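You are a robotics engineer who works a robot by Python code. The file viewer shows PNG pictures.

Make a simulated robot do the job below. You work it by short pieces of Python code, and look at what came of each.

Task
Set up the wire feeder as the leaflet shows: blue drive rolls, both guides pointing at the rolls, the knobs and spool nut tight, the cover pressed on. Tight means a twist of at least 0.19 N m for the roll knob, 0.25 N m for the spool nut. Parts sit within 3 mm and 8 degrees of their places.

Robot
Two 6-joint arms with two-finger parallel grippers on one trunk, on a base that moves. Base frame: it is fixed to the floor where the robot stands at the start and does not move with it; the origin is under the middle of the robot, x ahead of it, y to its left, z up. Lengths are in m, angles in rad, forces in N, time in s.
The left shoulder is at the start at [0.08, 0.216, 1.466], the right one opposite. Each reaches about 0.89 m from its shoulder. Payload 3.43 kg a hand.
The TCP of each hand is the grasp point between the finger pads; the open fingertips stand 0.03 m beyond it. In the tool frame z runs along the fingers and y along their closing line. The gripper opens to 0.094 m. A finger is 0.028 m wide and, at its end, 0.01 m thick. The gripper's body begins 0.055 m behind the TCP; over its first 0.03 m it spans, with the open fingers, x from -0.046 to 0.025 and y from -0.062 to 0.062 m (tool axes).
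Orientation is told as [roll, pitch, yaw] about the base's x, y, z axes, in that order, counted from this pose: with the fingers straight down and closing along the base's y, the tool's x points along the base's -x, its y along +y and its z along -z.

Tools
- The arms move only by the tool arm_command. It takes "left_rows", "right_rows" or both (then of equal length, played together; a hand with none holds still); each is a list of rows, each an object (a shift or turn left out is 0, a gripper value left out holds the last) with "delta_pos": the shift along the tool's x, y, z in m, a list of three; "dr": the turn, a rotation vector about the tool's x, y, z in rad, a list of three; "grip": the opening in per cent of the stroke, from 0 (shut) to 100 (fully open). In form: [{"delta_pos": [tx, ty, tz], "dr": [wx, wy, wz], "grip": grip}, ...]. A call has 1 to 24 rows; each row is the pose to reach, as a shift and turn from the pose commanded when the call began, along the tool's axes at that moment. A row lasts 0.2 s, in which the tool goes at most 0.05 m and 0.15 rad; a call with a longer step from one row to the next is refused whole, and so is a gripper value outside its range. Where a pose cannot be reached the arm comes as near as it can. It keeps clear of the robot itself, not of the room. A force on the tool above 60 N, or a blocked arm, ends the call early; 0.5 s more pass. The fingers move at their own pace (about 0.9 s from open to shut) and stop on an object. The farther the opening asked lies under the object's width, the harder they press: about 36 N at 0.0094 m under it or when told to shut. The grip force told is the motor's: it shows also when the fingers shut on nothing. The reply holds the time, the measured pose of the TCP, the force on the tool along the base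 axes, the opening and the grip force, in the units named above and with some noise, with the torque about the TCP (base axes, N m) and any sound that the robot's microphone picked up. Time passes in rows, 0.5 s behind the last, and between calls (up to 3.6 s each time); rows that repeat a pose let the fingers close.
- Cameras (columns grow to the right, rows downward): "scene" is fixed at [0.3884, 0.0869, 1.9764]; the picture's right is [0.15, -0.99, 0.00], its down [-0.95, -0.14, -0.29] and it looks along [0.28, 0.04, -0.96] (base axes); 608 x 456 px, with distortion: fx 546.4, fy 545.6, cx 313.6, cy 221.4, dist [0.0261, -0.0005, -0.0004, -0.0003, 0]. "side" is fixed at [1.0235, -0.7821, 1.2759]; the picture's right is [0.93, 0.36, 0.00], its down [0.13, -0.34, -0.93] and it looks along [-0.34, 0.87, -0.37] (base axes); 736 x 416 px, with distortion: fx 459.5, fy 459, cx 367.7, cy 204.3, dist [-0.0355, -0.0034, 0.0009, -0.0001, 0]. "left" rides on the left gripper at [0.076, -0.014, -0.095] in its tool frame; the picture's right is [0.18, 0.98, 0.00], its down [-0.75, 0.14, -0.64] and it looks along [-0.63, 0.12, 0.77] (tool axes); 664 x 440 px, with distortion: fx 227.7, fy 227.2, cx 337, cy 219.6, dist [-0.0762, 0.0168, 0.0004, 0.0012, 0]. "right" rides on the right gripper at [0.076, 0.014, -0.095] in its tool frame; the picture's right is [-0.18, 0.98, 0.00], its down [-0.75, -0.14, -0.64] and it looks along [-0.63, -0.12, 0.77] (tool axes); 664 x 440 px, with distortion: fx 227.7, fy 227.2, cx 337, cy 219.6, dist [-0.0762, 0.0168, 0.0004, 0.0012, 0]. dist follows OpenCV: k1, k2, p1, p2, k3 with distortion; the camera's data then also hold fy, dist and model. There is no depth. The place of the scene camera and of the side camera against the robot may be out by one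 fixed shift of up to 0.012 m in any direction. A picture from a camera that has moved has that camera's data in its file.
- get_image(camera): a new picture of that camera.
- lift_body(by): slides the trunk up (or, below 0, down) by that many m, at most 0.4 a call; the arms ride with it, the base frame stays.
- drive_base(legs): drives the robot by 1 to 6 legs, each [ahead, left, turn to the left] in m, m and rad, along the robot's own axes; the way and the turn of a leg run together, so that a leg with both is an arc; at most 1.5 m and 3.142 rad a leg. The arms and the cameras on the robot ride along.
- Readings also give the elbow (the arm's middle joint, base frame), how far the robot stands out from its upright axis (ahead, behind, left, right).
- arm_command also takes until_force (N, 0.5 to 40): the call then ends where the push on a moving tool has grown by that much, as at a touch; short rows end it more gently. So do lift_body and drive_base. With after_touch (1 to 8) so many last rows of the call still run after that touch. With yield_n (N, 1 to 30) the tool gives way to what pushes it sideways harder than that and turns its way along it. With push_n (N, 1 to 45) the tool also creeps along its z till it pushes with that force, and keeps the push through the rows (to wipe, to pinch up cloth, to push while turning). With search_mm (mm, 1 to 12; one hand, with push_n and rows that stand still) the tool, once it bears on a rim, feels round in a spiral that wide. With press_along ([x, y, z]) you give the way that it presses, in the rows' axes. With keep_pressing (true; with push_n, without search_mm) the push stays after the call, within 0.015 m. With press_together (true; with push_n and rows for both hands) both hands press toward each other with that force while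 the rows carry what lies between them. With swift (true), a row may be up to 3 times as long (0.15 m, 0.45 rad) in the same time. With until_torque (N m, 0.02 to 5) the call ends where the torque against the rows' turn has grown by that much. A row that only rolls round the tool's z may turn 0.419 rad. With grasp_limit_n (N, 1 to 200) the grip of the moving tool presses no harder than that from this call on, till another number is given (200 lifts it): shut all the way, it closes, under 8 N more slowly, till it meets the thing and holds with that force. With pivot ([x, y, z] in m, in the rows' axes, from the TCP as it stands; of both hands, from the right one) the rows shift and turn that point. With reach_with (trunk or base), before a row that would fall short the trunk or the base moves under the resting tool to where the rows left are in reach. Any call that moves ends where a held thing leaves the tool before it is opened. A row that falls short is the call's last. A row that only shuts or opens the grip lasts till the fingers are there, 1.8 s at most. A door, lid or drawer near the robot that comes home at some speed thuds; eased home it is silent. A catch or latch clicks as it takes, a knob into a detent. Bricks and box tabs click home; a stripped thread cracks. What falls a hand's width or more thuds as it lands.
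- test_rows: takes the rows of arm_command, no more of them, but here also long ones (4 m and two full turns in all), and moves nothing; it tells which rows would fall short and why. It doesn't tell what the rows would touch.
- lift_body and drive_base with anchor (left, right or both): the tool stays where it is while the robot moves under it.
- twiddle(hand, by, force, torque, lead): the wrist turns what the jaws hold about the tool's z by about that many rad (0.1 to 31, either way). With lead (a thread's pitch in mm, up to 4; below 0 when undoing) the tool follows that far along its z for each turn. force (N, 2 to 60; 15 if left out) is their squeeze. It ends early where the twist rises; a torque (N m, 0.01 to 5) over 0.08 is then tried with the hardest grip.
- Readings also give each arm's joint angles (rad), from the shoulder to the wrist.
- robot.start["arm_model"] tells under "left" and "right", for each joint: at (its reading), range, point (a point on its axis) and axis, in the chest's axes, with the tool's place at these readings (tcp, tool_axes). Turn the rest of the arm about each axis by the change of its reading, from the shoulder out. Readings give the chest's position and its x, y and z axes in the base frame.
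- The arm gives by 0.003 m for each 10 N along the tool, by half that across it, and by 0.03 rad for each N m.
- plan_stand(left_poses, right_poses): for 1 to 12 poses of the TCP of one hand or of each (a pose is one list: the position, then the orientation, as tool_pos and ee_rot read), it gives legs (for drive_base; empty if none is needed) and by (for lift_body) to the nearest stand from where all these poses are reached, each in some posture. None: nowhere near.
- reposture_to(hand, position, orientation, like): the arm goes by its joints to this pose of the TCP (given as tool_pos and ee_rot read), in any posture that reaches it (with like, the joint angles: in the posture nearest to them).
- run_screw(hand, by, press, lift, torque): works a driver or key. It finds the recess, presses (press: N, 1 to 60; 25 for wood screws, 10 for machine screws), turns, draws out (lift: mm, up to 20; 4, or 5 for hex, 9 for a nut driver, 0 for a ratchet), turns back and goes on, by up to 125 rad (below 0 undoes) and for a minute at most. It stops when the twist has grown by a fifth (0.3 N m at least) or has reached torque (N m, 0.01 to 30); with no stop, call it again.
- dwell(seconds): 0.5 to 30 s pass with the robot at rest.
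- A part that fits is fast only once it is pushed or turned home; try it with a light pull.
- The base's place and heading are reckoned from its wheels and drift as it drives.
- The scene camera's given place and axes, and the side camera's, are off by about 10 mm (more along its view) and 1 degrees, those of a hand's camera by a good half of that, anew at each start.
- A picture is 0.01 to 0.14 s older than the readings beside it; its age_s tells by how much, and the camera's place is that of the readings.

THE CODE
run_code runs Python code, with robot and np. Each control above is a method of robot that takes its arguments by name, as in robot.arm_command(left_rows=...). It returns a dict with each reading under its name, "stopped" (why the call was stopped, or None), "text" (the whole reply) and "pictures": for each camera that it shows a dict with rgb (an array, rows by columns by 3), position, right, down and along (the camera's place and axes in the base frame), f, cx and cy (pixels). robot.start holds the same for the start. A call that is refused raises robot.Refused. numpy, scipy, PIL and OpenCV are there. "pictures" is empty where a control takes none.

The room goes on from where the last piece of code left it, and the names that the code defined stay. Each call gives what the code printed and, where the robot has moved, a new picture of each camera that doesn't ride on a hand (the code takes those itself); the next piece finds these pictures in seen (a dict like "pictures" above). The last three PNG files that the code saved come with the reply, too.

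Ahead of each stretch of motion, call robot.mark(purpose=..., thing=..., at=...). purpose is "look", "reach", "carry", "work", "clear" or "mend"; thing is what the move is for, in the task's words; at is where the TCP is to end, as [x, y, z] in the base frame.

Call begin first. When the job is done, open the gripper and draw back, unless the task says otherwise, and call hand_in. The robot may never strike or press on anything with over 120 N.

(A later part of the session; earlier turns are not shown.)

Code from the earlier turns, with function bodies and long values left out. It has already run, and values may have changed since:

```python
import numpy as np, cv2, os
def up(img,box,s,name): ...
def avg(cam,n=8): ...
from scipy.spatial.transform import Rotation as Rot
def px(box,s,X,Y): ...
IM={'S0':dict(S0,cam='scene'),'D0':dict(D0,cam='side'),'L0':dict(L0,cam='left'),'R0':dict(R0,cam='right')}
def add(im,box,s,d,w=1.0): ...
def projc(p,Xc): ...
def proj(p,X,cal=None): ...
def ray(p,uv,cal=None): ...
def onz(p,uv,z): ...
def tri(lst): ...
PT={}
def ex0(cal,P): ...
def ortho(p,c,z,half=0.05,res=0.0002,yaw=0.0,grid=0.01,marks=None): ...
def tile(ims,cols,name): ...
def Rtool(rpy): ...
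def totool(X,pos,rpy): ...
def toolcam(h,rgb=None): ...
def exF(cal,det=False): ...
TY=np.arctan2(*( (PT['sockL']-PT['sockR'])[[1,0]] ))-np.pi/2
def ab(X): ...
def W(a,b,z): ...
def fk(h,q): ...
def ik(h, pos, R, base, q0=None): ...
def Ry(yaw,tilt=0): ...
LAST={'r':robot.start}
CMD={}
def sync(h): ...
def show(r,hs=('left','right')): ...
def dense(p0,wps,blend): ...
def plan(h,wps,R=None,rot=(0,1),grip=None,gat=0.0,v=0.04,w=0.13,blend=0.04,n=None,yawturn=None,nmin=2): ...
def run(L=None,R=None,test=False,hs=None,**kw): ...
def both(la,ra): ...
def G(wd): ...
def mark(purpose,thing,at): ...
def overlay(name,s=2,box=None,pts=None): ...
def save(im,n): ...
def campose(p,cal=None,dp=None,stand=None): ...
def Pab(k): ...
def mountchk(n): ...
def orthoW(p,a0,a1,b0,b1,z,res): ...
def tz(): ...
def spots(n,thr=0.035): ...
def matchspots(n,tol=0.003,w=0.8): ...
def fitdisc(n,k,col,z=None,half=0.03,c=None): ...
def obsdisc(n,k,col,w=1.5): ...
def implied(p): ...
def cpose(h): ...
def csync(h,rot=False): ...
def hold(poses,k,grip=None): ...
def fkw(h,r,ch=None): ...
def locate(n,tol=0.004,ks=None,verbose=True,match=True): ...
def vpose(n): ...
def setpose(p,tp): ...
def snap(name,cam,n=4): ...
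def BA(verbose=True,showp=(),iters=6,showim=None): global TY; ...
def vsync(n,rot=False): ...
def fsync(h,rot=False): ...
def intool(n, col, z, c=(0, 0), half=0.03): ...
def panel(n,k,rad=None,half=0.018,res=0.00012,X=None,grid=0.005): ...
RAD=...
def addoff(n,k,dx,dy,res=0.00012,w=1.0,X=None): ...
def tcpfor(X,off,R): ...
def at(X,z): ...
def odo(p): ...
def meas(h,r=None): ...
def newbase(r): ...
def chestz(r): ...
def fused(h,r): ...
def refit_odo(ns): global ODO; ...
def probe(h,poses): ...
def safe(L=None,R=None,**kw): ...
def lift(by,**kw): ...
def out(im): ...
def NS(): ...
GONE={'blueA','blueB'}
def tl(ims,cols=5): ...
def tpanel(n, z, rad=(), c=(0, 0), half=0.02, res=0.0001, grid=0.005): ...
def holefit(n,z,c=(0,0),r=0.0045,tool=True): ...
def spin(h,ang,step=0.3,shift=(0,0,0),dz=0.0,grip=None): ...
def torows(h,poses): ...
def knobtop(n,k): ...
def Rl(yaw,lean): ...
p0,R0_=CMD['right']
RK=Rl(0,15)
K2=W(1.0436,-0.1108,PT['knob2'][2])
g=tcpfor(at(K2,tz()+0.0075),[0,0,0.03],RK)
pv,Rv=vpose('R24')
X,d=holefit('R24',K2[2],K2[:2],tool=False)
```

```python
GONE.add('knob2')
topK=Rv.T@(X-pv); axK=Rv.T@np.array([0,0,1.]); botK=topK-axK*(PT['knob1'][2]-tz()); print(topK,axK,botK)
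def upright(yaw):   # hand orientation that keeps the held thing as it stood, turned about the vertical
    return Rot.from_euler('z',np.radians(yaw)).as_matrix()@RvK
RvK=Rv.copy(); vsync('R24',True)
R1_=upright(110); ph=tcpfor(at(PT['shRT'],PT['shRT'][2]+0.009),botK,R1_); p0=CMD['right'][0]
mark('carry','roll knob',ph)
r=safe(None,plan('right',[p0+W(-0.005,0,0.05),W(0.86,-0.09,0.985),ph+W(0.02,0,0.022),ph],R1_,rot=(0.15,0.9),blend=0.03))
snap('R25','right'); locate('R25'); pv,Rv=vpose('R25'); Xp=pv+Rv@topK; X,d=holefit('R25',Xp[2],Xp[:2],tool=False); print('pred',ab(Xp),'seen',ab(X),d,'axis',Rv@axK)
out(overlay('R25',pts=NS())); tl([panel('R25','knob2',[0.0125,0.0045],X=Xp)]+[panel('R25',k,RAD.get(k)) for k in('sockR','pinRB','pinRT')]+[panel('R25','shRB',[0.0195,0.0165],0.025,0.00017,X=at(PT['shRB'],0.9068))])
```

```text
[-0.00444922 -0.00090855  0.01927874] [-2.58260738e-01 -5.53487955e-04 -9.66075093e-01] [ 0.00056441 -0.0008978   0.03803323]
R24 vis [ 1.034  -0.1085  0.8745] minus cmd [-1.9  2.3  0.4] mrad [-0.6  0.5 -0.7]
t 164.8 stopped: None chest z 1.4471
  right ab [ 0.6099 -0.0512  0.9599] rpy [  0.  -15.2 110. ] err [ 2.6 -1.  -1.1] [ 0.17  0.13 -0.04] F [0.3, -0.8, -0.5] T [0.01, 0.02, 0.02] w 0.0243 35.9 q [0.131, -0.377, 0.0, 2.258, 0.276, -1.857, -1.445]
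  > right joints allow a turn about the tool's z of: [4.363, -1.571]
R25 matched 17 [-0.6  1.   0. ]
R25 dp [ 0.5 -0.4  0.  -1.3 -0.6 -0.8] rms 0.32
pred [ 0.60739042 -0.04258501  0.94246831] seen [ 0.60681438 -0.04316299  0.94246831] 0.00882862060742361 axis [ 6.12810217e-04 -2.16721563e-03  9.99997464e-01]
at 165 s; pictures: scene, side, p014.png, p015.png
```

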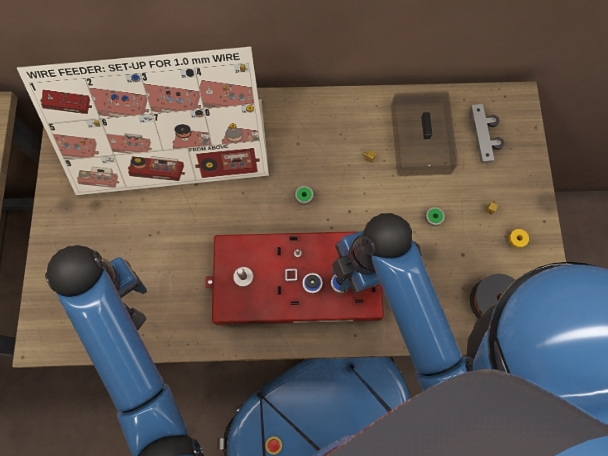

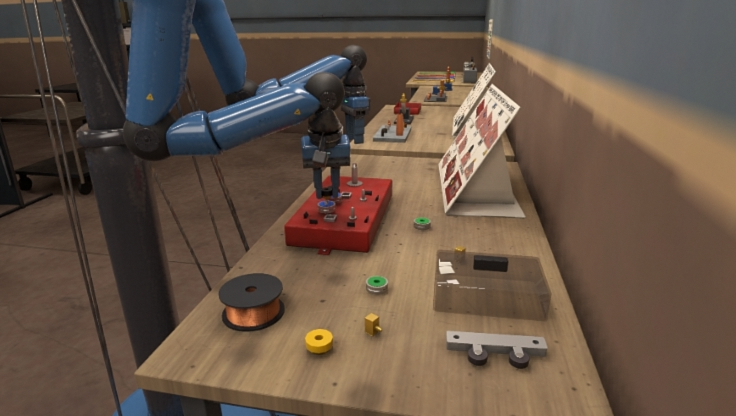

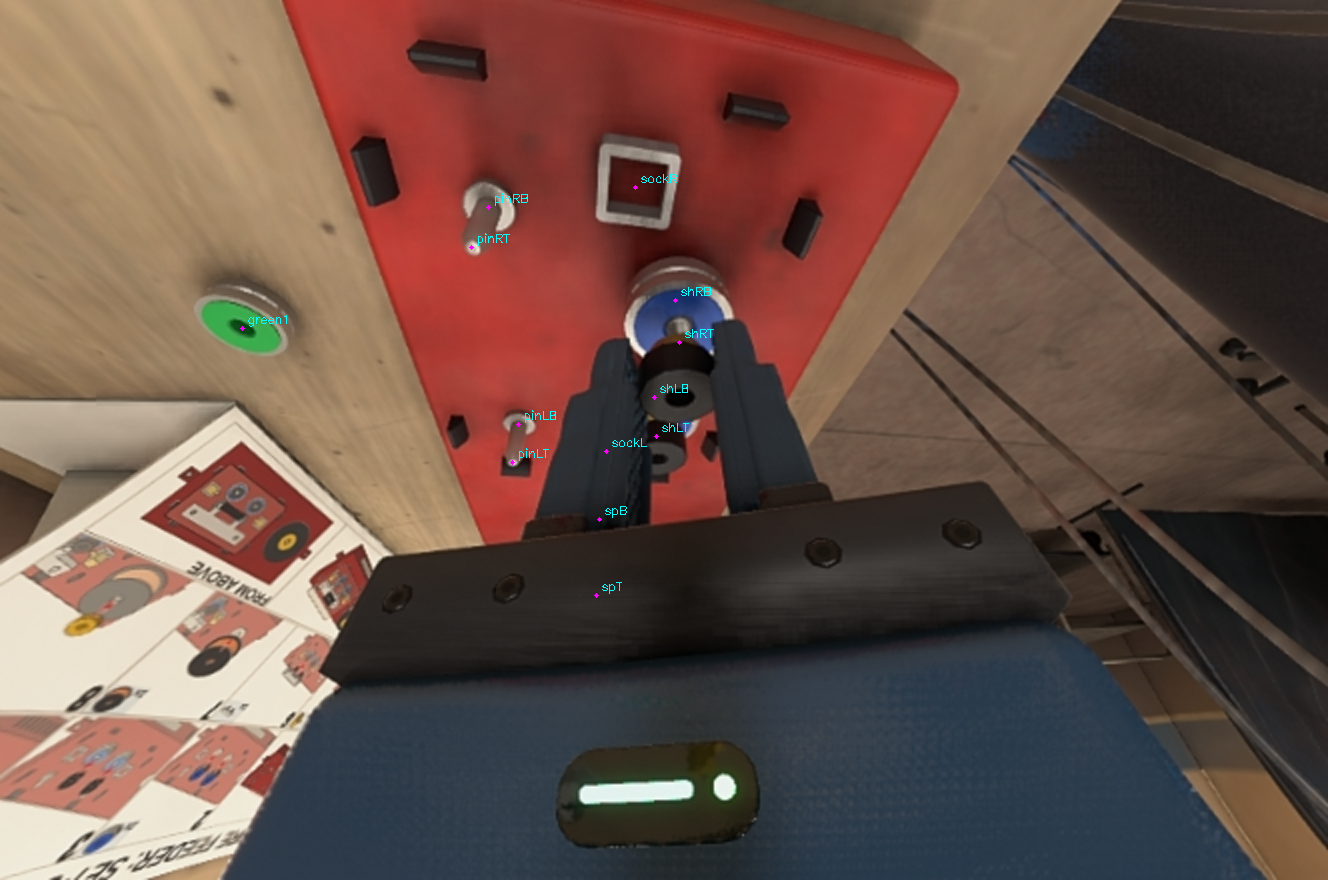

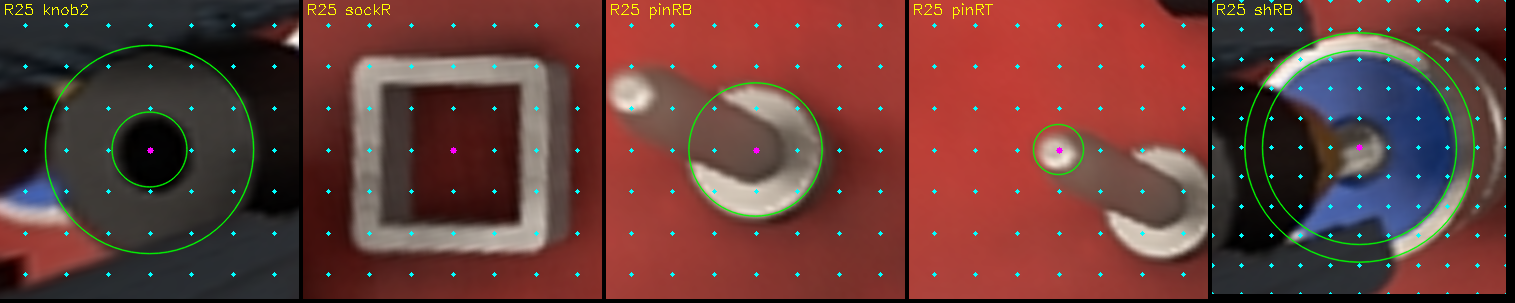

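```python
for k,(dx,dy) in dict(sockR=(-3,4.5),pinRB=(-2,2.5),pinRT=(-3,1.5)).items(): addoff('R25',k,dx,dy,w=2.5)
locate('R25',match=False); pv,Rv=vpose('R25'); Xp=pv+Rv@topK; X,d=holefit('R25',Xp[2],Xp[:2],tool=False)
topK=Rv.T@(X-pv); botK=topK-axK*(PT['knob1'][2]-tz()); print(topK,botK,ab(X))
vsync('R25',True)
p2=tcpfor(at(PT['shRT'],PT['shRT'][2]+0.003),botK,R1_); p3=tcpfor(at(PT['shRT'],0.907),botK,R1_)
mark('carry','roll knob',p3)
r=safe(None,plan('right',[p2,p3],R1_,v=0.003,blend=0.002),until_force=4)
snap('R26','right'); locate('R26'); pv,Rv=vpose('R26'); Xp=pv+Rv@topK; X,d=holefit('R26',Xp[2],Xp[:2],tool=False); print('knob bottom',ab(pv+Rv@botK),'tip',ab(PT['shRT']),'top pred/seen',ab(Xp),ab(X))
tl([panel('R26',k,RAD.get(k)) for k in('sockR','pinRB','pinRT')]+[overlay('R26',3,(280,140,400,240),{})])
```

```text
R25 dp [ 0.9 -0.5 -0.8  0.  -1.5  0.3] rms 0.31
[-0.00411212 -0.00017263  0.01918568] [ 0.00090152 -0.00016189  0.03794017] [ 0.60717501 -0.04320121  0.94175853]
R25 vis [ 0.61   -0.0517  0.9592] minus cmd [ 2.7 -1.4 -1.7] mrad [ 3.5 -0.3 -2.4]
t 166.7 stopped: stopped in row 7 (right hand): the force on the tool changed by as much as was asked; the commanded pose now lies on the row's line, as far along as the tool got chest z 1.4471
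  right ab [ 0.6075 -0.0503  0.9497] rpy [  0.  -15.2 110. ] err [-0.4 -0.6  5.8] [ 0.17  0.13 -0.04] F [0.2, -0.3, 0.7] T [-0.04, 0.1, 0.03] w 0.0243 35.8 q [0.12, -0.386, 0.0, 2.231, 0.274, -1.822, -1.443]
  > right joints allow a turn about the tool's z of: [4.363, -1.571]
  > stopped in row 7 (right hand): the force on the tool changed by as much as was asked; the commanded pose now lies on the row's line, as far along as the tool got
R26 matched 15 [-1.2  0.6  0. ]
R26 dp [ 0.9 -0.3  0.  -0.7 -0.9 -0.6] rms 0.12
knob bottom [ 0.60475021 -0.04149244  0.91276402] tip [ 0.60500309 -0.04123981  0.91506268] top pred/seen [ 0.6047909  -0.04154119  0.93217699] [ 0.60479667 -0.04169664  0.93217699]
at 167 s; pictures: scene, side, p016.png
```

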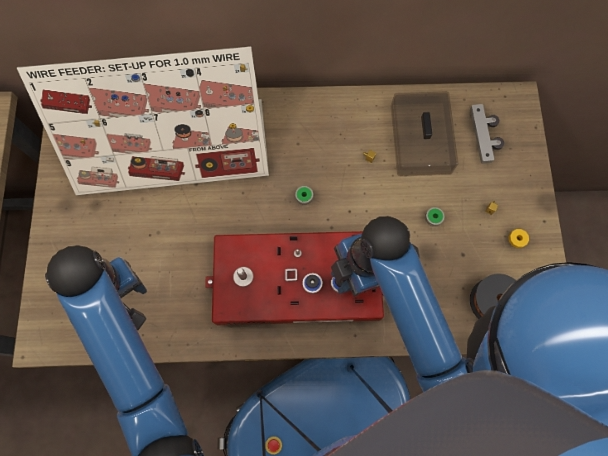

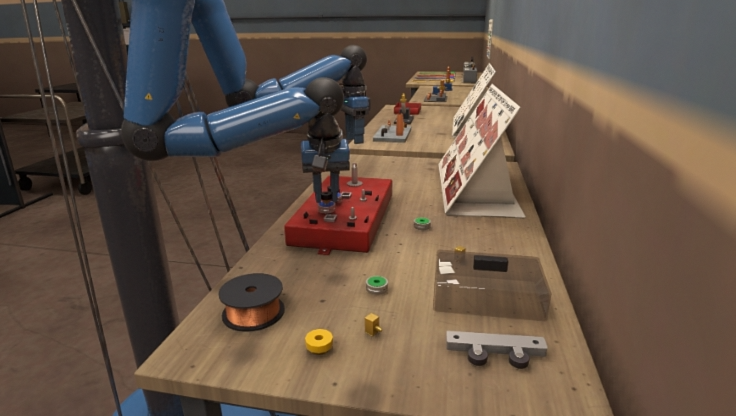

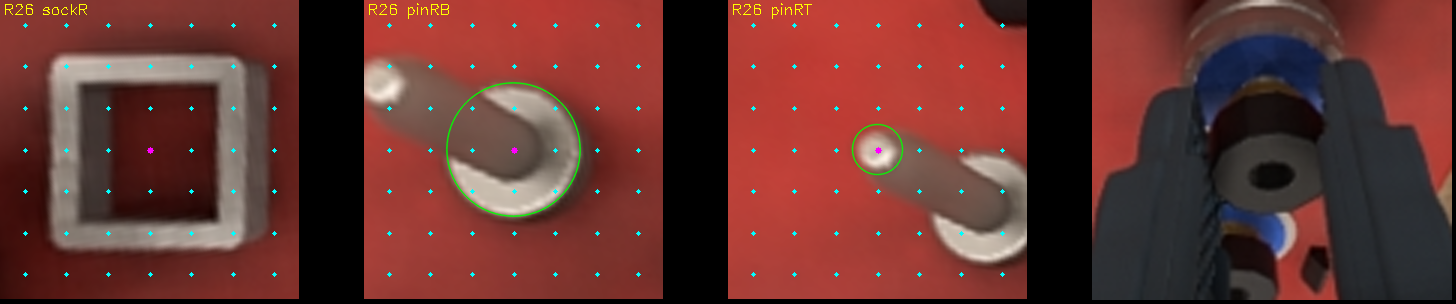

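```python
vsync('R26',False); p,R=CMD['right']; piv=botK+[0.0008,0,0]; c0=p+R@piv
N=17; rows=[]
for i in range(1,N+1):
    a=-2.3*(i-0.5*(i==1))/N if i<N else -2.3
    a=-0.14*i+0.05*(1-np.exp(-i)); Rr=Rot.from_euler('z',a).as_matrix()@R
    rows.append((c0+[0,0,-0.0016-0.00125*abs(a)/6.283]-Rr@piv,Rr,None))
mark('work','roll knob',rows[-1][0])
r=safe(None,rows,until_torque=0.3)
snap('R27','right'); locate('R27'); pv,Rv=vpose('R27'); Xp=pv+Rv@topK; X,d=holefit('R27',Xp[2],Xp[:2],tool=False); print('knob bottom',ab(pv+Rv@botK),'top pred/seen',ab(Xp),ab(X))
out(overlay('R27',pts=NS()))
```

```text
R26 vis [ 0.6077 -0.05    0.9496] minus cmd [-0.2 -0.4  5.7] mrad [ 2.2  2.5 -3.8]
t 170.4 stopped: None chest z 1.4471
  right ab [ 0.598  -0.0397  0.9486] rpy [  0.3 -15.4 -23.3] err [ 0.4 -0.8  1. ] [ 0.19 -0.51  0.21] F [2.8, -3.1, 3.9] T [0.05, -0.05, -0.03] w 0.0243 35.7 q [-0.428, -0.415, 0.0, 2.25, -0.265, -1.766, 1.297]
  > right joints allow a turn about the tool's z of: [1.571, -4.189]
R27 matched 24 [ 1.6 -0.7 -0. ]
R27 dp [-0.5  1.3 -0.6 -1.6  1.2 -1.7] rms 0.32
knob bottom [ 0.60525992 -0.04119684  0.91194782] top pred/seen [ 0.60513429 -0.04121098  0.93136048] [ 0.60488229 -0.04164483  0.93136048]
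at 170 s; pictures: scene, side, p017.png
```

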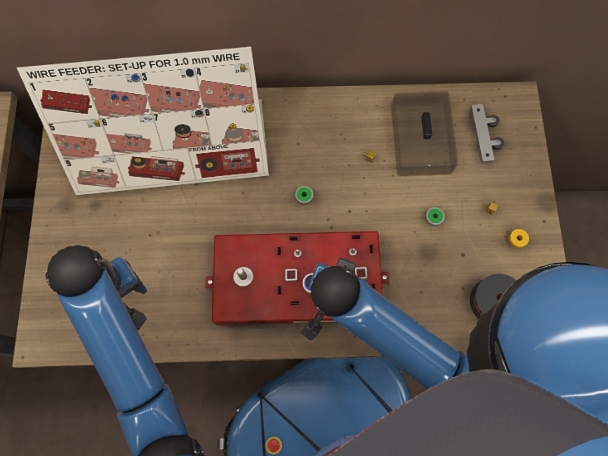

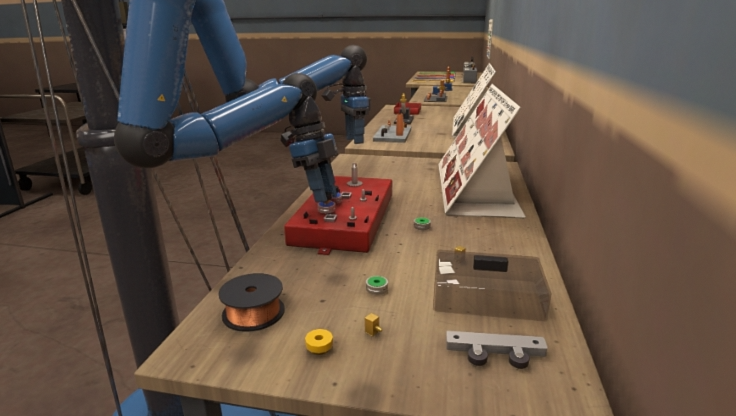

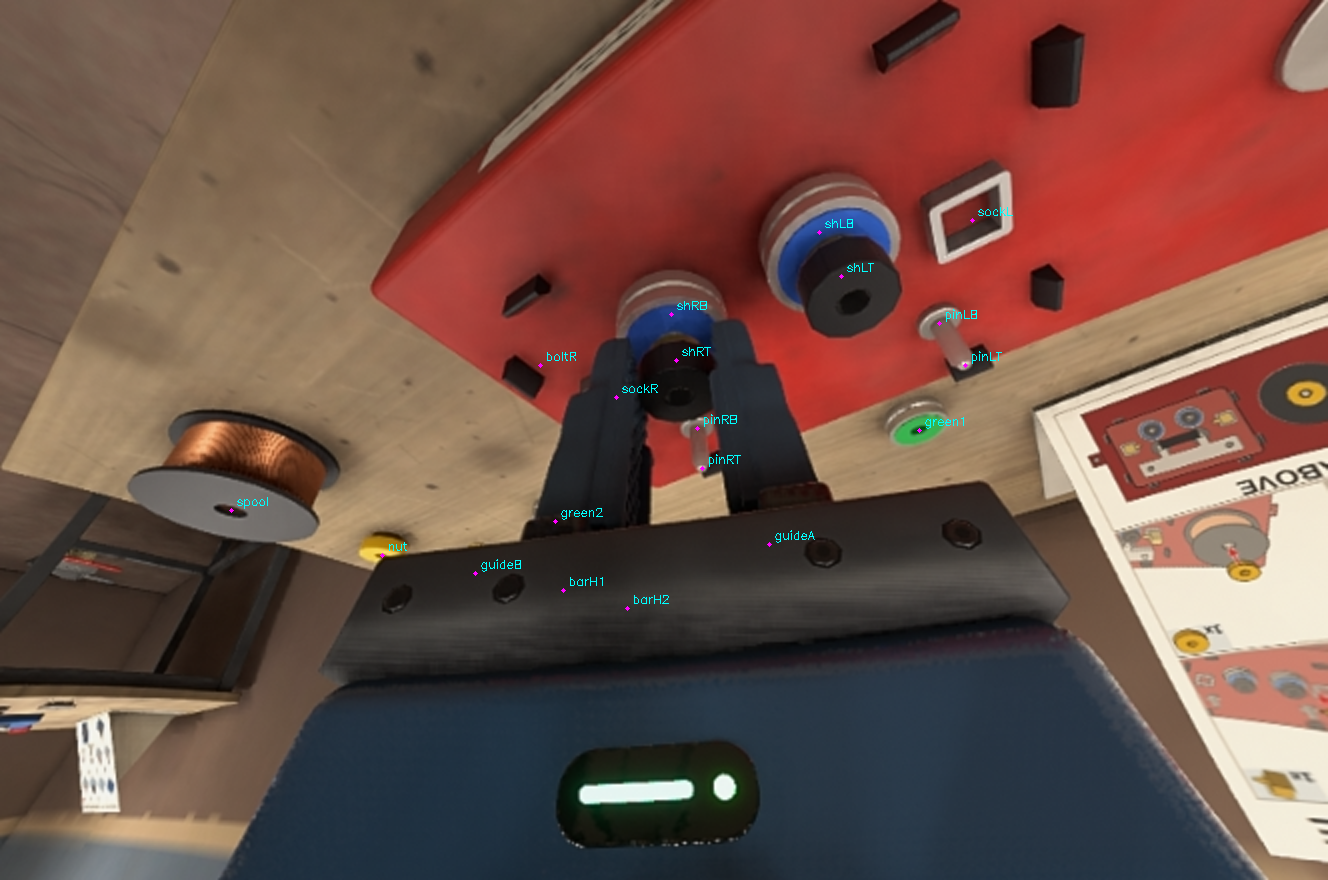

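```python
vsync('R27',False); p,R=CMD['right']; R90=Ry(90)
pv_=np.array([-0.0008,0,0.024]); c0=p+R@pv_; c1=at(PT['shRT'],0.9119+0.0357-0.024)
rv=Rot.from_matrix(R90@R.T).as_rotvec(); N=int(np.ceil(np.linalg.norm(rv)/0.14))
rows=[(p+[0,0,0.0007],R,G(0.036))]*2
for i in range(1,N+1):
    u=i/N; Rr=Rot.from_rotvec(rv*u).as_matrix()@R; rows.append((c0+(c1-c0)*u+[0,0,0.0007*(1-u)]-Rr@pv_,Rr,None))
mark('work','roll knob',rows[-1][0])
r=safe(None,rows)
snap('R28','right'); locate('R28'); pv,Rv=vpose('R28'); print(ab(pv),knobtop('R28','shRT'),holefit('R28',pv[2]-0.9313))
tl([tpanel('R28',pv[2]-0.9313,[0.0125,0.0045]),overlay('R28',3,(220,120,460,280),{})])
```

```text
R27 vis [ 0.5969 -0.0375  0.9488] minus cmd [-0.7  1.4  1.2] mrad [ 1.7 -6.3  0.8]
t 175.1 stopped: None chest z 1.4471
  right ab [ 0.6059 -0.0423  0.9463] rpy [ 0.1  0.  90.4] err [ 0.9 -0.3 -1.3] [-0.02  0.11  0.32] F [0.9, 0.9, 0.1] T [0.02, 0.0, 0.03] w 0.036 0.0 q [-0.154, -0.346, 0.0, 2.217, 0.002, -1.873, -0.901]
  > right joints allow a turn about the tool's z of: [3.84, -2.094]
R28 matched 31 [-0.1  0.6  0. ]
R28 dp [ 0.4  0.2 -0.3 -1.4 -0.4 -0.9] rms 0.09
[ 0.60530618 -0.0419313   0.94633268] (np.float64(0.0001846180715376114), np.float64(0.931499999999999), np.float64(0.008924901451480111)) (array([-0.00084508,  0.00037436,  0.01503268]), np.float64(0.008943962069287216))
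at 175 s; pictures: scene, side, p018.png
```

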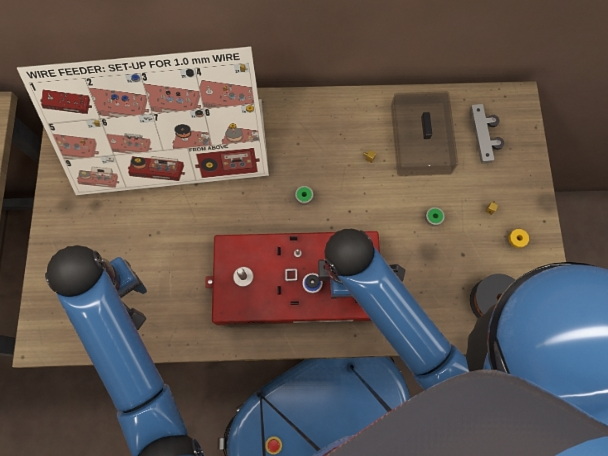

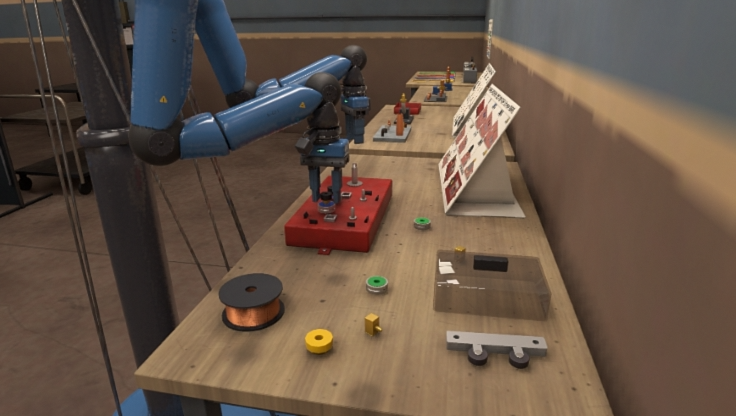

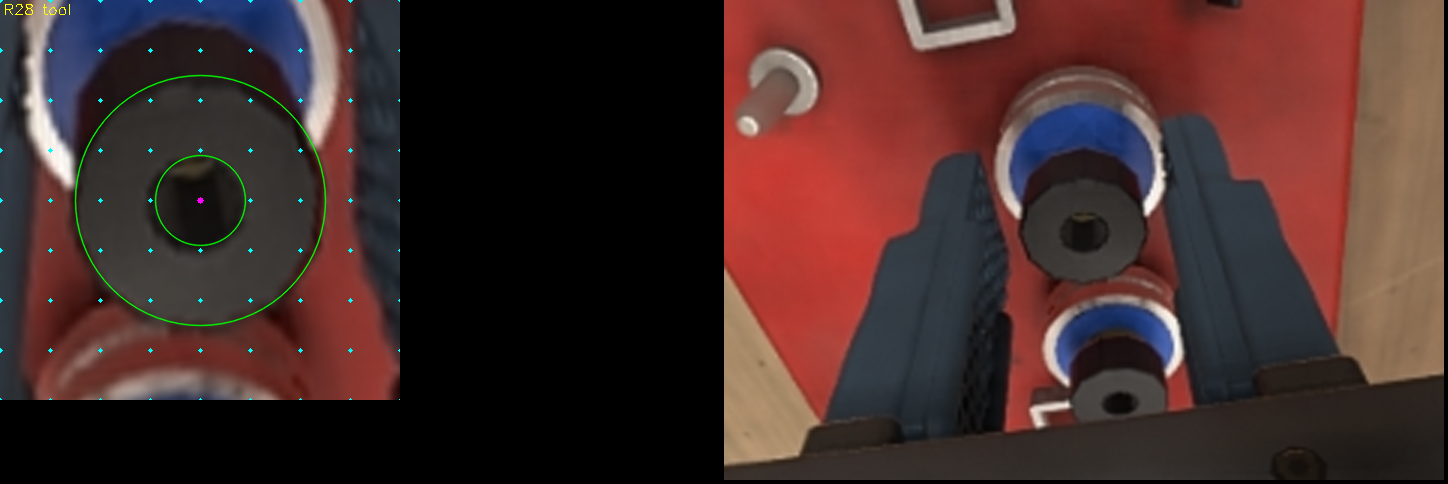

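```python
mark('work','roll knob',CMD['right'][0]-[0,0,0.005])
tot=0
for i in range(3):
    r=robot.twiddle(hand='right',by=31,force=15,torque=0.26,lead=1.25)
    LAST['r']=r; fsync('right',True); show(r,['right']); tot+=r.get('fingers rolled',0)
    if r['stopped'] or tot>36: break
print(tot)
snap('R29','right'); locate('R29'); pv,Rv=vpose('R29'); print(ab(pv),knobtop('R29','shRT'))
out(overlay('R29',pts=NS()))
```

```text
t 235.0 stopped: None chest z 1.4471
  right ab [ 0.6048 -0.042   0.9421] rpy [  -0.4   -0.2 -109.9] err [0.3 0.2 0.2] [0.03 0.04 0.14] F [0.9, -0.6, -0.1] T [-0.04, 0.0, 0.03] w 0.0388 0.2 q [-0.152, -0.346, 0.0, 2.201, 0.003, -1.862, 2.595]
  > fingers rolled: 19.199
  > strokes: 7
t 268.6 stopped: the twist at the wrist rose to the torque asked for chest z 1.4471
  right ab [ 0.6053 -0.0432  0.9409] rpy [-0.1  0.4  6.9] err [ 0.4 -1.   0.4] [-0.05  0.05  0.18] F [-0.7, 0.1, -1.2] T [0.05, 0.01, 0.05] w 0.0392 0.0 q [-0.152, -0.347, 0.0, 2.197, 0.003, -1.855, 0.559]
  > fingers rolled: 4.102
  > strokes: 4
  > stopped: the twist at the wrist rose to the torque asked for
23.301000000000002
R29 matched 37 [ 0.9 -1.7 -0. ]
R29 dp [-0.4  1.3 -0.3  0.   0.6  1. ] rms 0.55
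[ 0.60460451 -0.04084321  0.94015951] (np.float64(0.00012041136076383222), np.float64(0.9259999999999996), np.float64(0.0043669148470368525))
at 269 s; pictures: scene, side, p019.png
```

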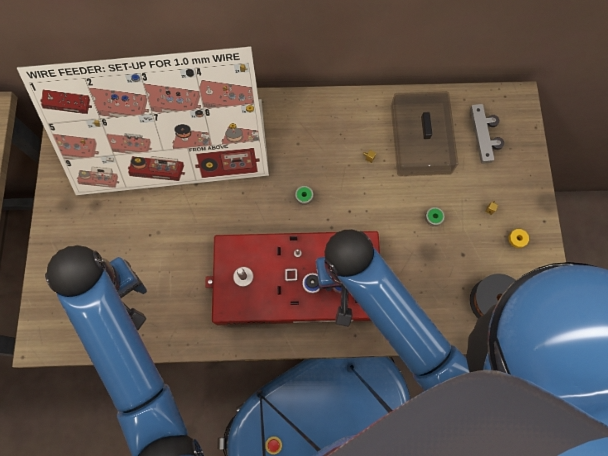

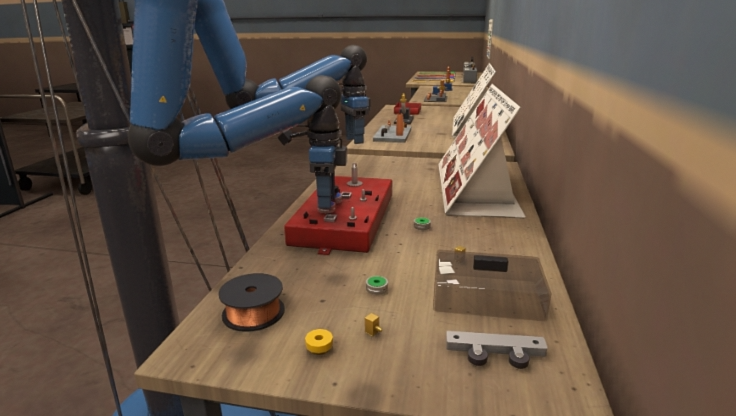

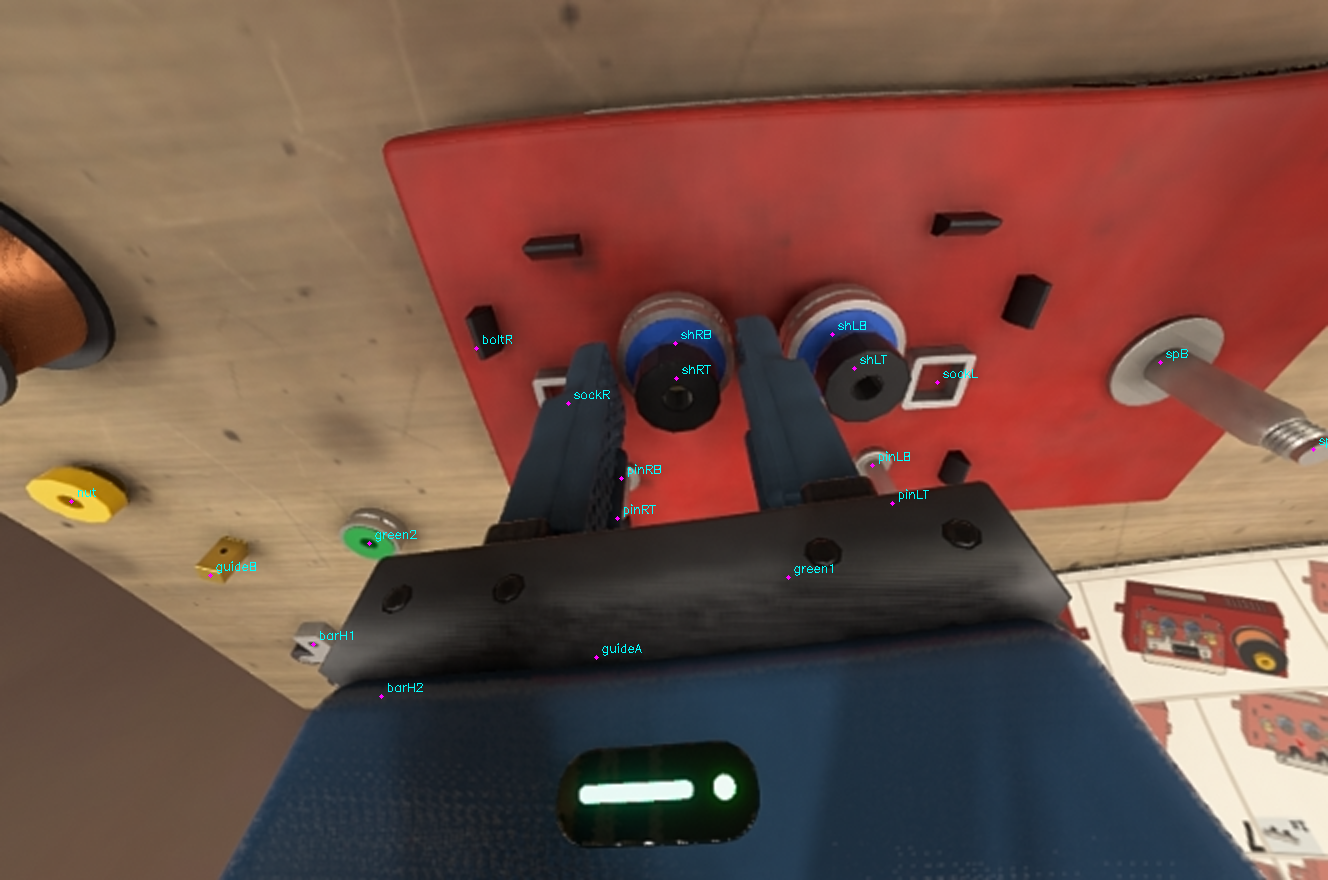

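```python
tl([panel('R29',k,[0.0125,0.0045],X=at(PT[k],0.9265)) for k in('shLT','shRT')]+[panel('R29',k,RAD.get(k),0.022 if k=='spB' else 0.018,0.00015 if k=='spB' else 0.00012) for k in('sockL','spB','spT')]
   +[panel(n,'guideA',[],0.025,0.000167) for n in('R1','R5','R12','R13','R19')]+[panel(n,'guideB',[],0.025,0.000167) for n in('S0','D0','L0','R29')])
# leaflet from the hand cameras
LP=np.array([onz(IM['S0'],(76,194.5),tz()+0.001),onz(IM['S0'],(268.5,175.5),tz()+0.001),tri([(IM['S0'],(251,46.5)),(IM['D0'],(521,107))])])
def leaf(n,res=1000):
    u,v=np.meshgrid(np.linspace(0,1,res),np.linspace(1,0,int(res*0.71)))
    X=LP[0]+u[...,None]*(LP[1]-LP[0])+v[...,None]*(LP[2]-LP[1]); p=IM[n]; t,R=campose(p); Xc=(X.reshape(-1,3)-t)@R
    uv=projc(p,Xc); uv[(Xc[:,2]<0.02)|(np.hypot(Xc[:,0],Xc[:,1])>2.1*Xc[:,2])]=-99; uv=uv.astype(np.float32).reshape(u.shape+(2,))
    return cv2.remap(p['rgb'],uv[...,0],uv[...,1],cv2.INTER_CUBIC)
tl([leaf(n,760) for n in('R25','R27','L1','R17')],2)
```

```text
at 269 s; pictures: p020.png, p021.png
```

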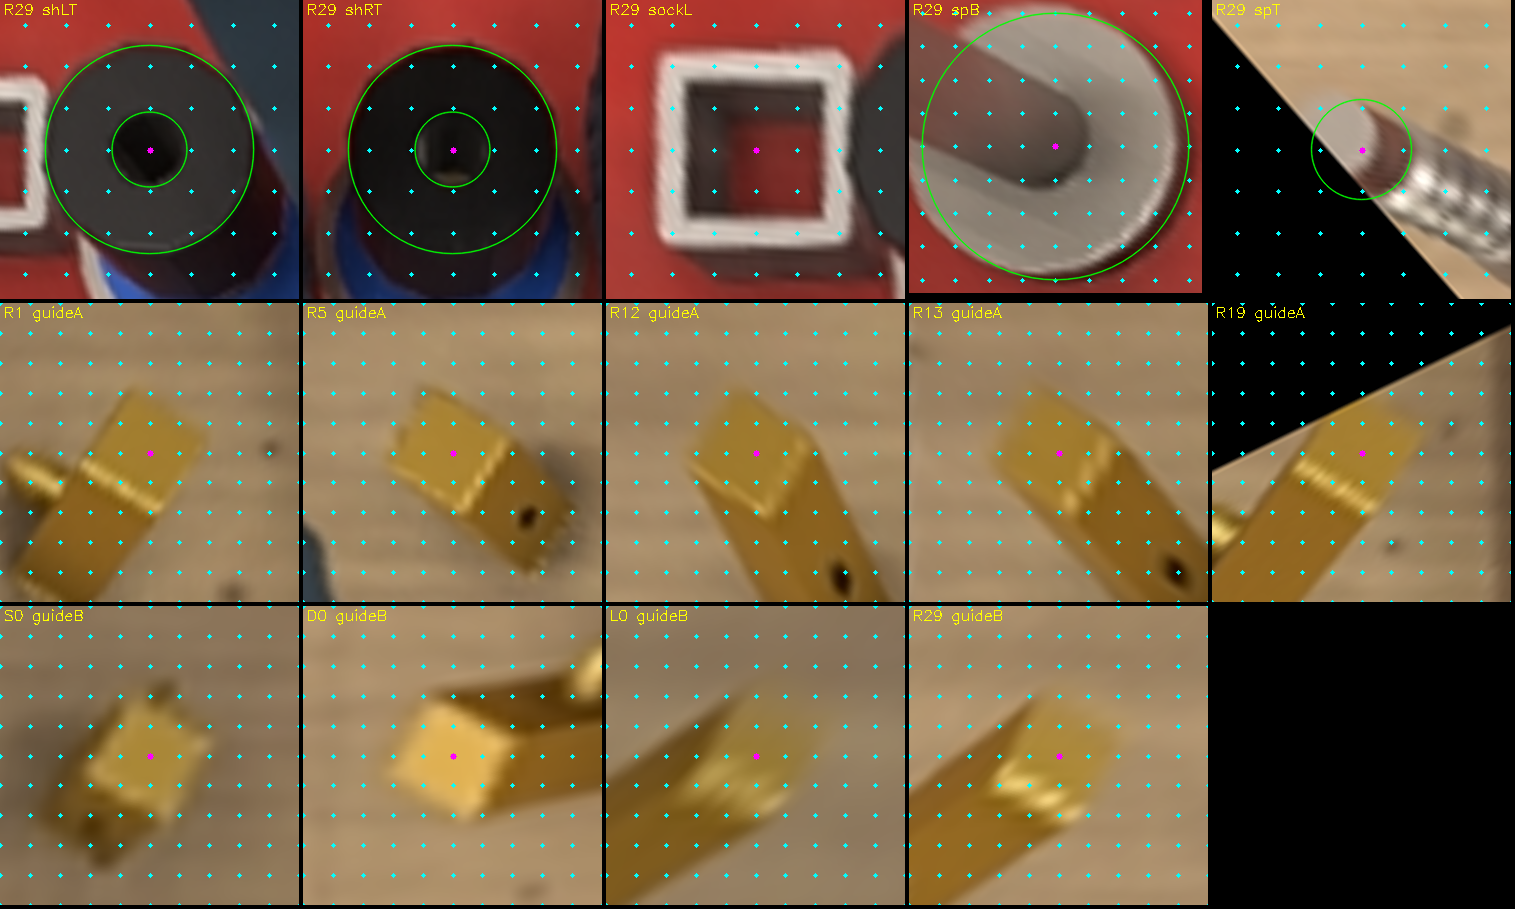

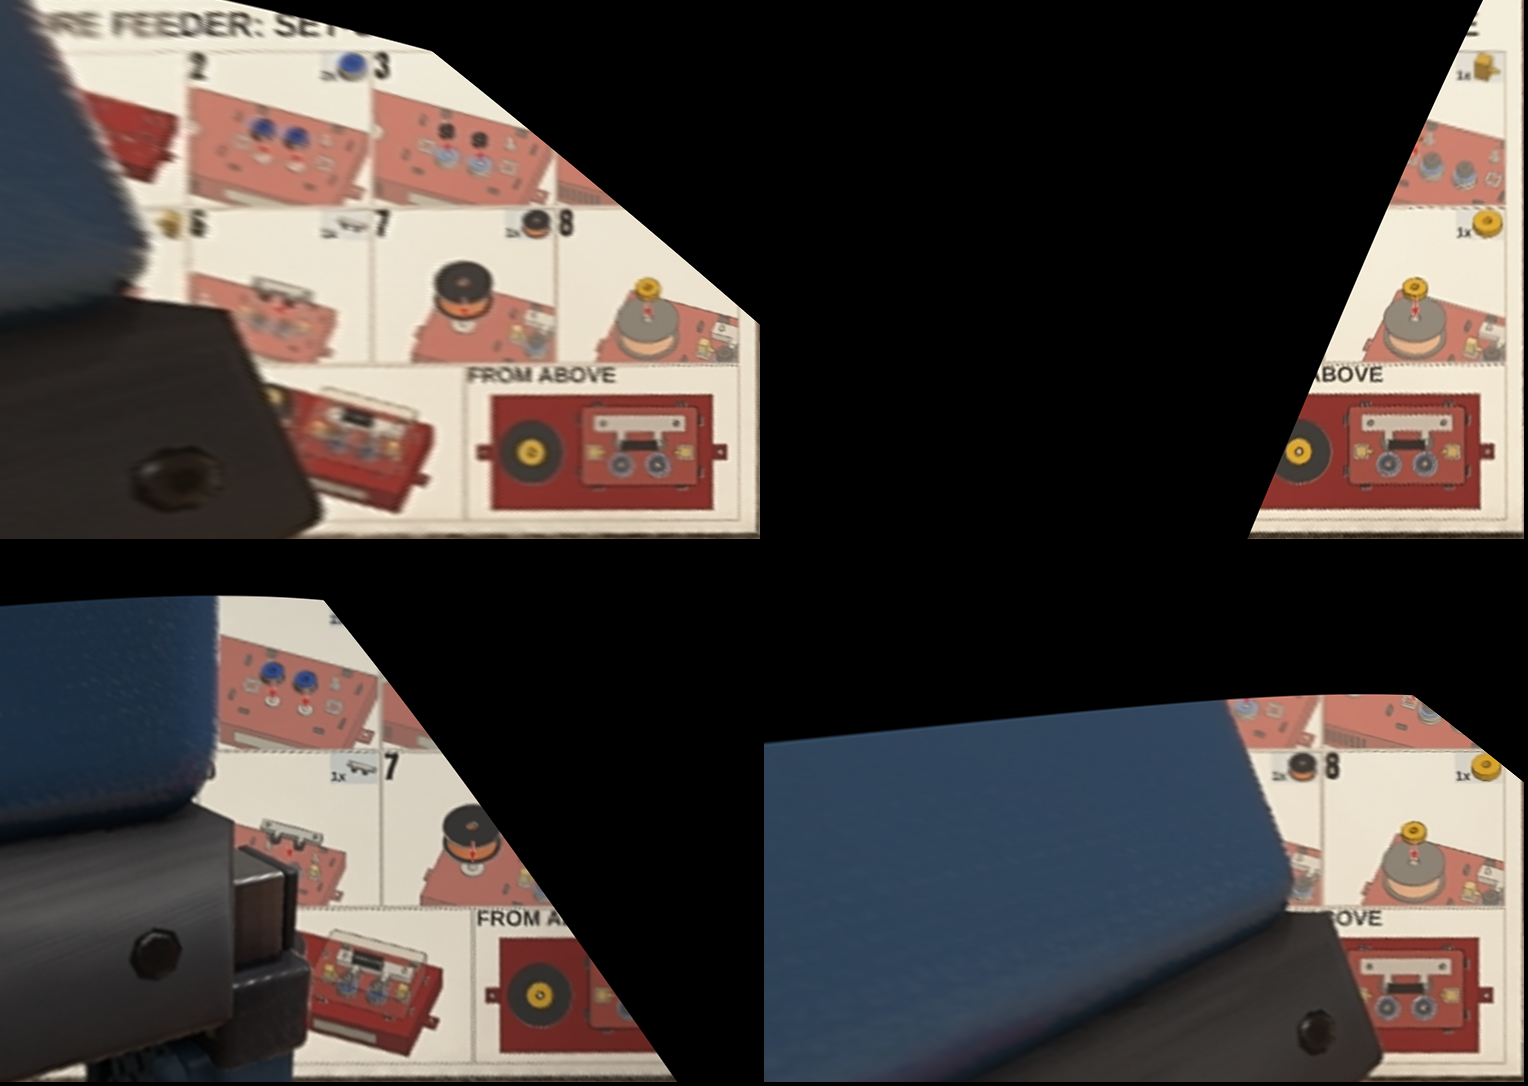

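```python
vsync('R29',True); p0=CMD['right'][0]; GB=PT['guideB']; RB=Ry(-27)
mark('reach','wire guide',at(GB,0.8805))
r=safe(None,plan('right',[p0+[0,0,0.04],W(0.73,-0.15,0.975),at(GB,0.96),at(GB,0.91)],RB,rot=(0.15,0.85),grip=G(0.036),gat=0.3,blend=0.03))
snap('R30','right'); locate('R30'); vsync('R30',True)
def square(im,c,ang,side,res,col=(0,255,0)):
    N=im.shape[0]; pts=[]
    for k in range(4):
        t=np.radians(ang+45+90*k); a,b=c[0]+side/2**.5*np.cos(t),c[1]+side/2**.5*np.sin(t); pts.append([(N/2-b/res)*16,(N/2-a/res)*16])
    cv2.polylines(im,[np.int32(pts)],True,col,1,cv2.LINE_AA,4); return im
out(overlay('R30',pts=NS())); tl([square(panel('R30','guideB',[],0.025,0.0001),(0,0),-27,0.016,0.0001),overlay('R30',8,(305,130,375,195),{})])
```

```text
R29 vis [ 0.6046 -0.0408  0.9402] minus cmd [-0.3  1.4 -0.4] mrad [0.  0.6 1. ]
t 271.8 stopped: None chest z 1.4471
  right ab [ 0.7682 -0.3787  0.9114] rpy [  0.   -0.1 -27.2] err [ 0.1 -2.6  1.4] [-0.02 -0.05 -0.25] F [-0.5, -0.3, 0.2] T [0.0, 0.01, -0.01] w 0.0359 0.0 q [1.045, 0.098, 0.0, 1.672, 0.0, -1.768, -0.049]
  > right joints allow a turn about the tool's z of: [2.967, -2.967]
R30 matched 33 [ 2. -1.  0.]
R30 dp [-1.4  1.8 -0.8 -0.2  0.7 -1.3] rms 0.88
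R30 vis [ 0.766  -0.3771  0.9105] minus cmd [-2.1 -1.   0.5] mrad [-0.8 -1.1 -5.7]
at 272 s; pictures: scene, side, p022.png, p023.png
```

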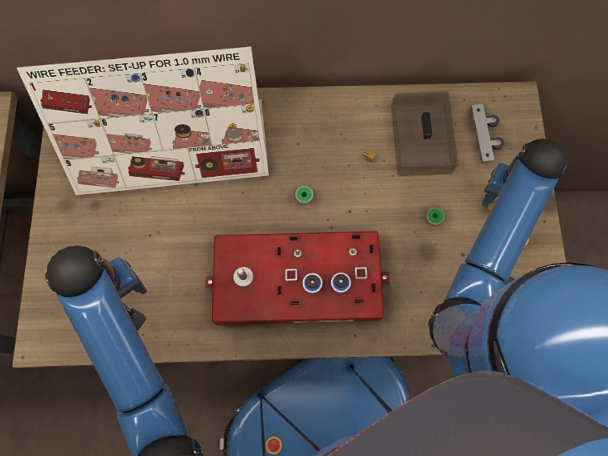

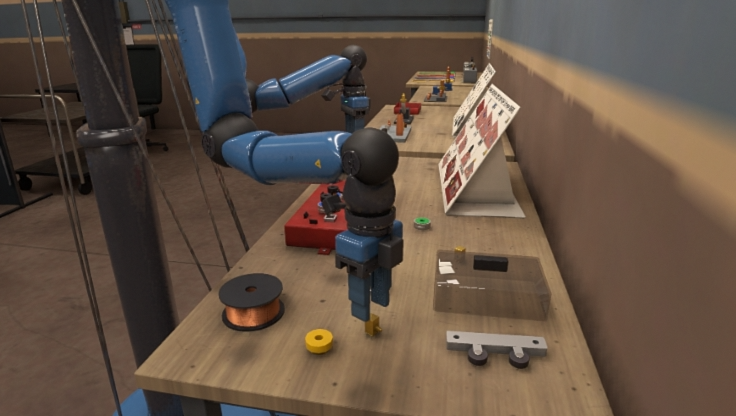

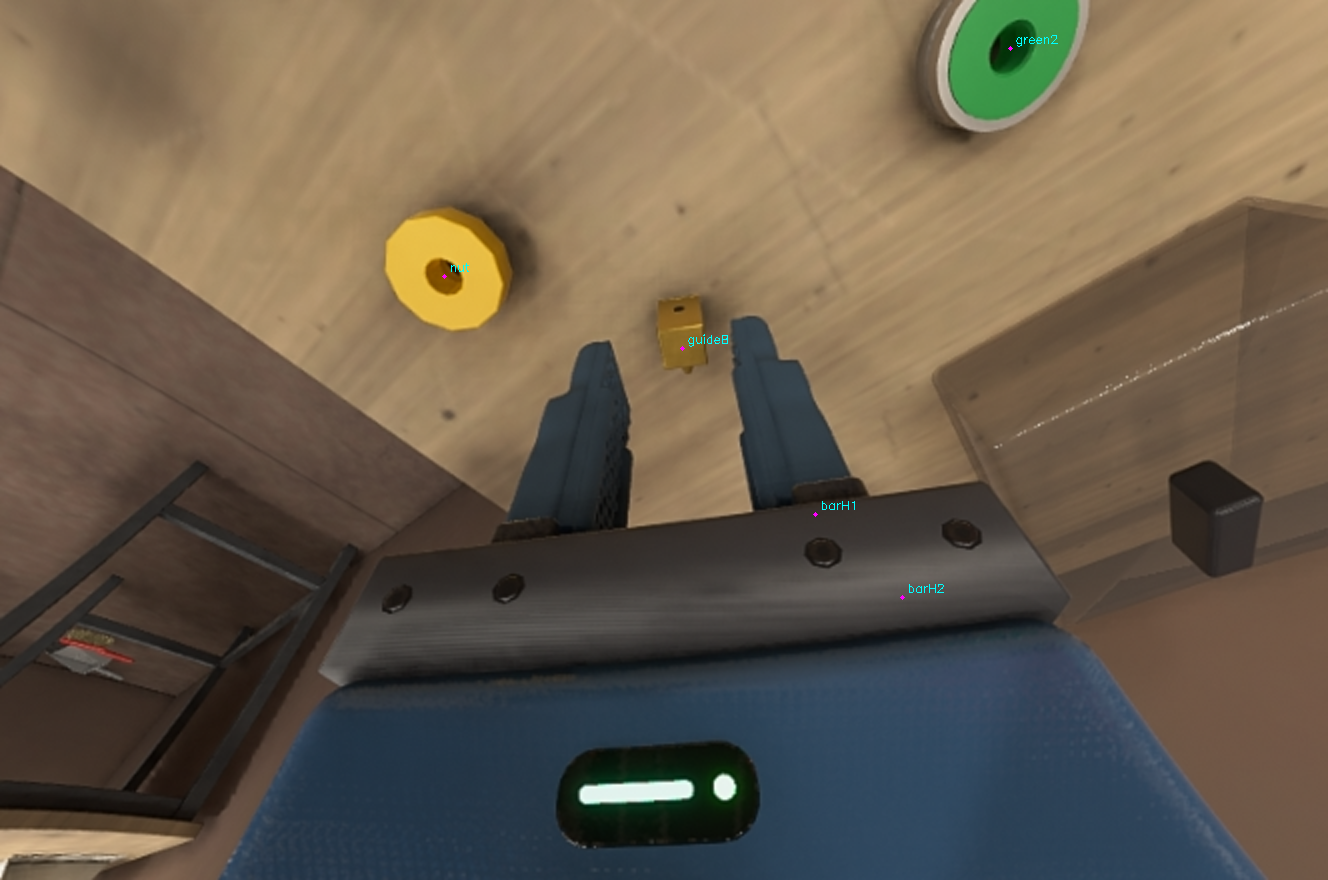

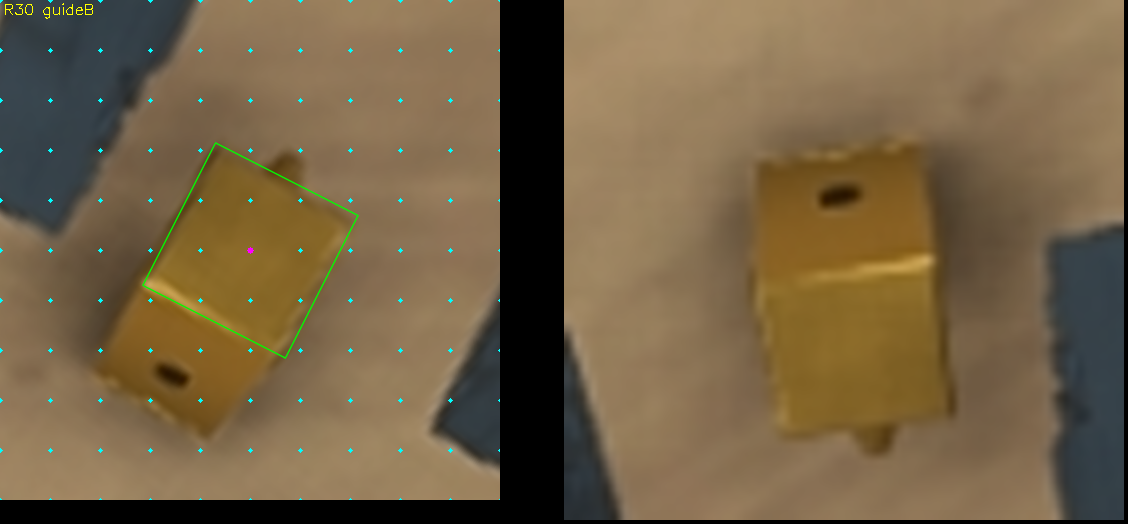

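```python
RB=Ry(-28); g=at(GB+W(-0.0002,0.0002,0),0.8805)
mark('reach','wire guide',g)
r=safe(None,hold(plan('right',[g+[0,0,0.018],g],RB,v=0.012,blend=0.01),1,0))
snap('R31','right'); locate('R31'); pv,Rv=vpose('R31'); zt=pv[2]-GB[2]; zb=pv[2]-tz(); print(ab(pv),zt,zb)
tl([square(tpanel('R31',zt,half=0.025),(0,0),0,0.016,0.0001),square(tpanel('R31',zb,half=0.025),(0,0),0,0.016,0.0001),overlay('R31',6,(295,140,385,225),{})])
```

```text
t 273.7 stopped: None chest z 1.4471
  right ab [ 0.77   -0.3772  0.8805] rpy [ -0.1   0.  -27.7] err [ 2.1 -1.3  0. ] [-0.05  0.02  0.18] F [-0.2, 0.3, -0.1] T [0.03, -0.01, 0.01] w 0.0148 36.2 q [1.037, 0.096, 0.0, 1.58, 0.0, -1.676, -0.031]
  > right joints allow a turn about the tool's z of: [2.967, -2.967]
R31 matched 28 [ 1.2 -0.9  0. ]
R31 dp [-0.9  1.3 -0.6 -0.7 -0.7  0.2] rms 0.53
[ 0.76824562 -0.375285    0.88049883] 0.015395582435179911 0.04296557907668197
at 274 s; pictures: scene, side, p024.png
```

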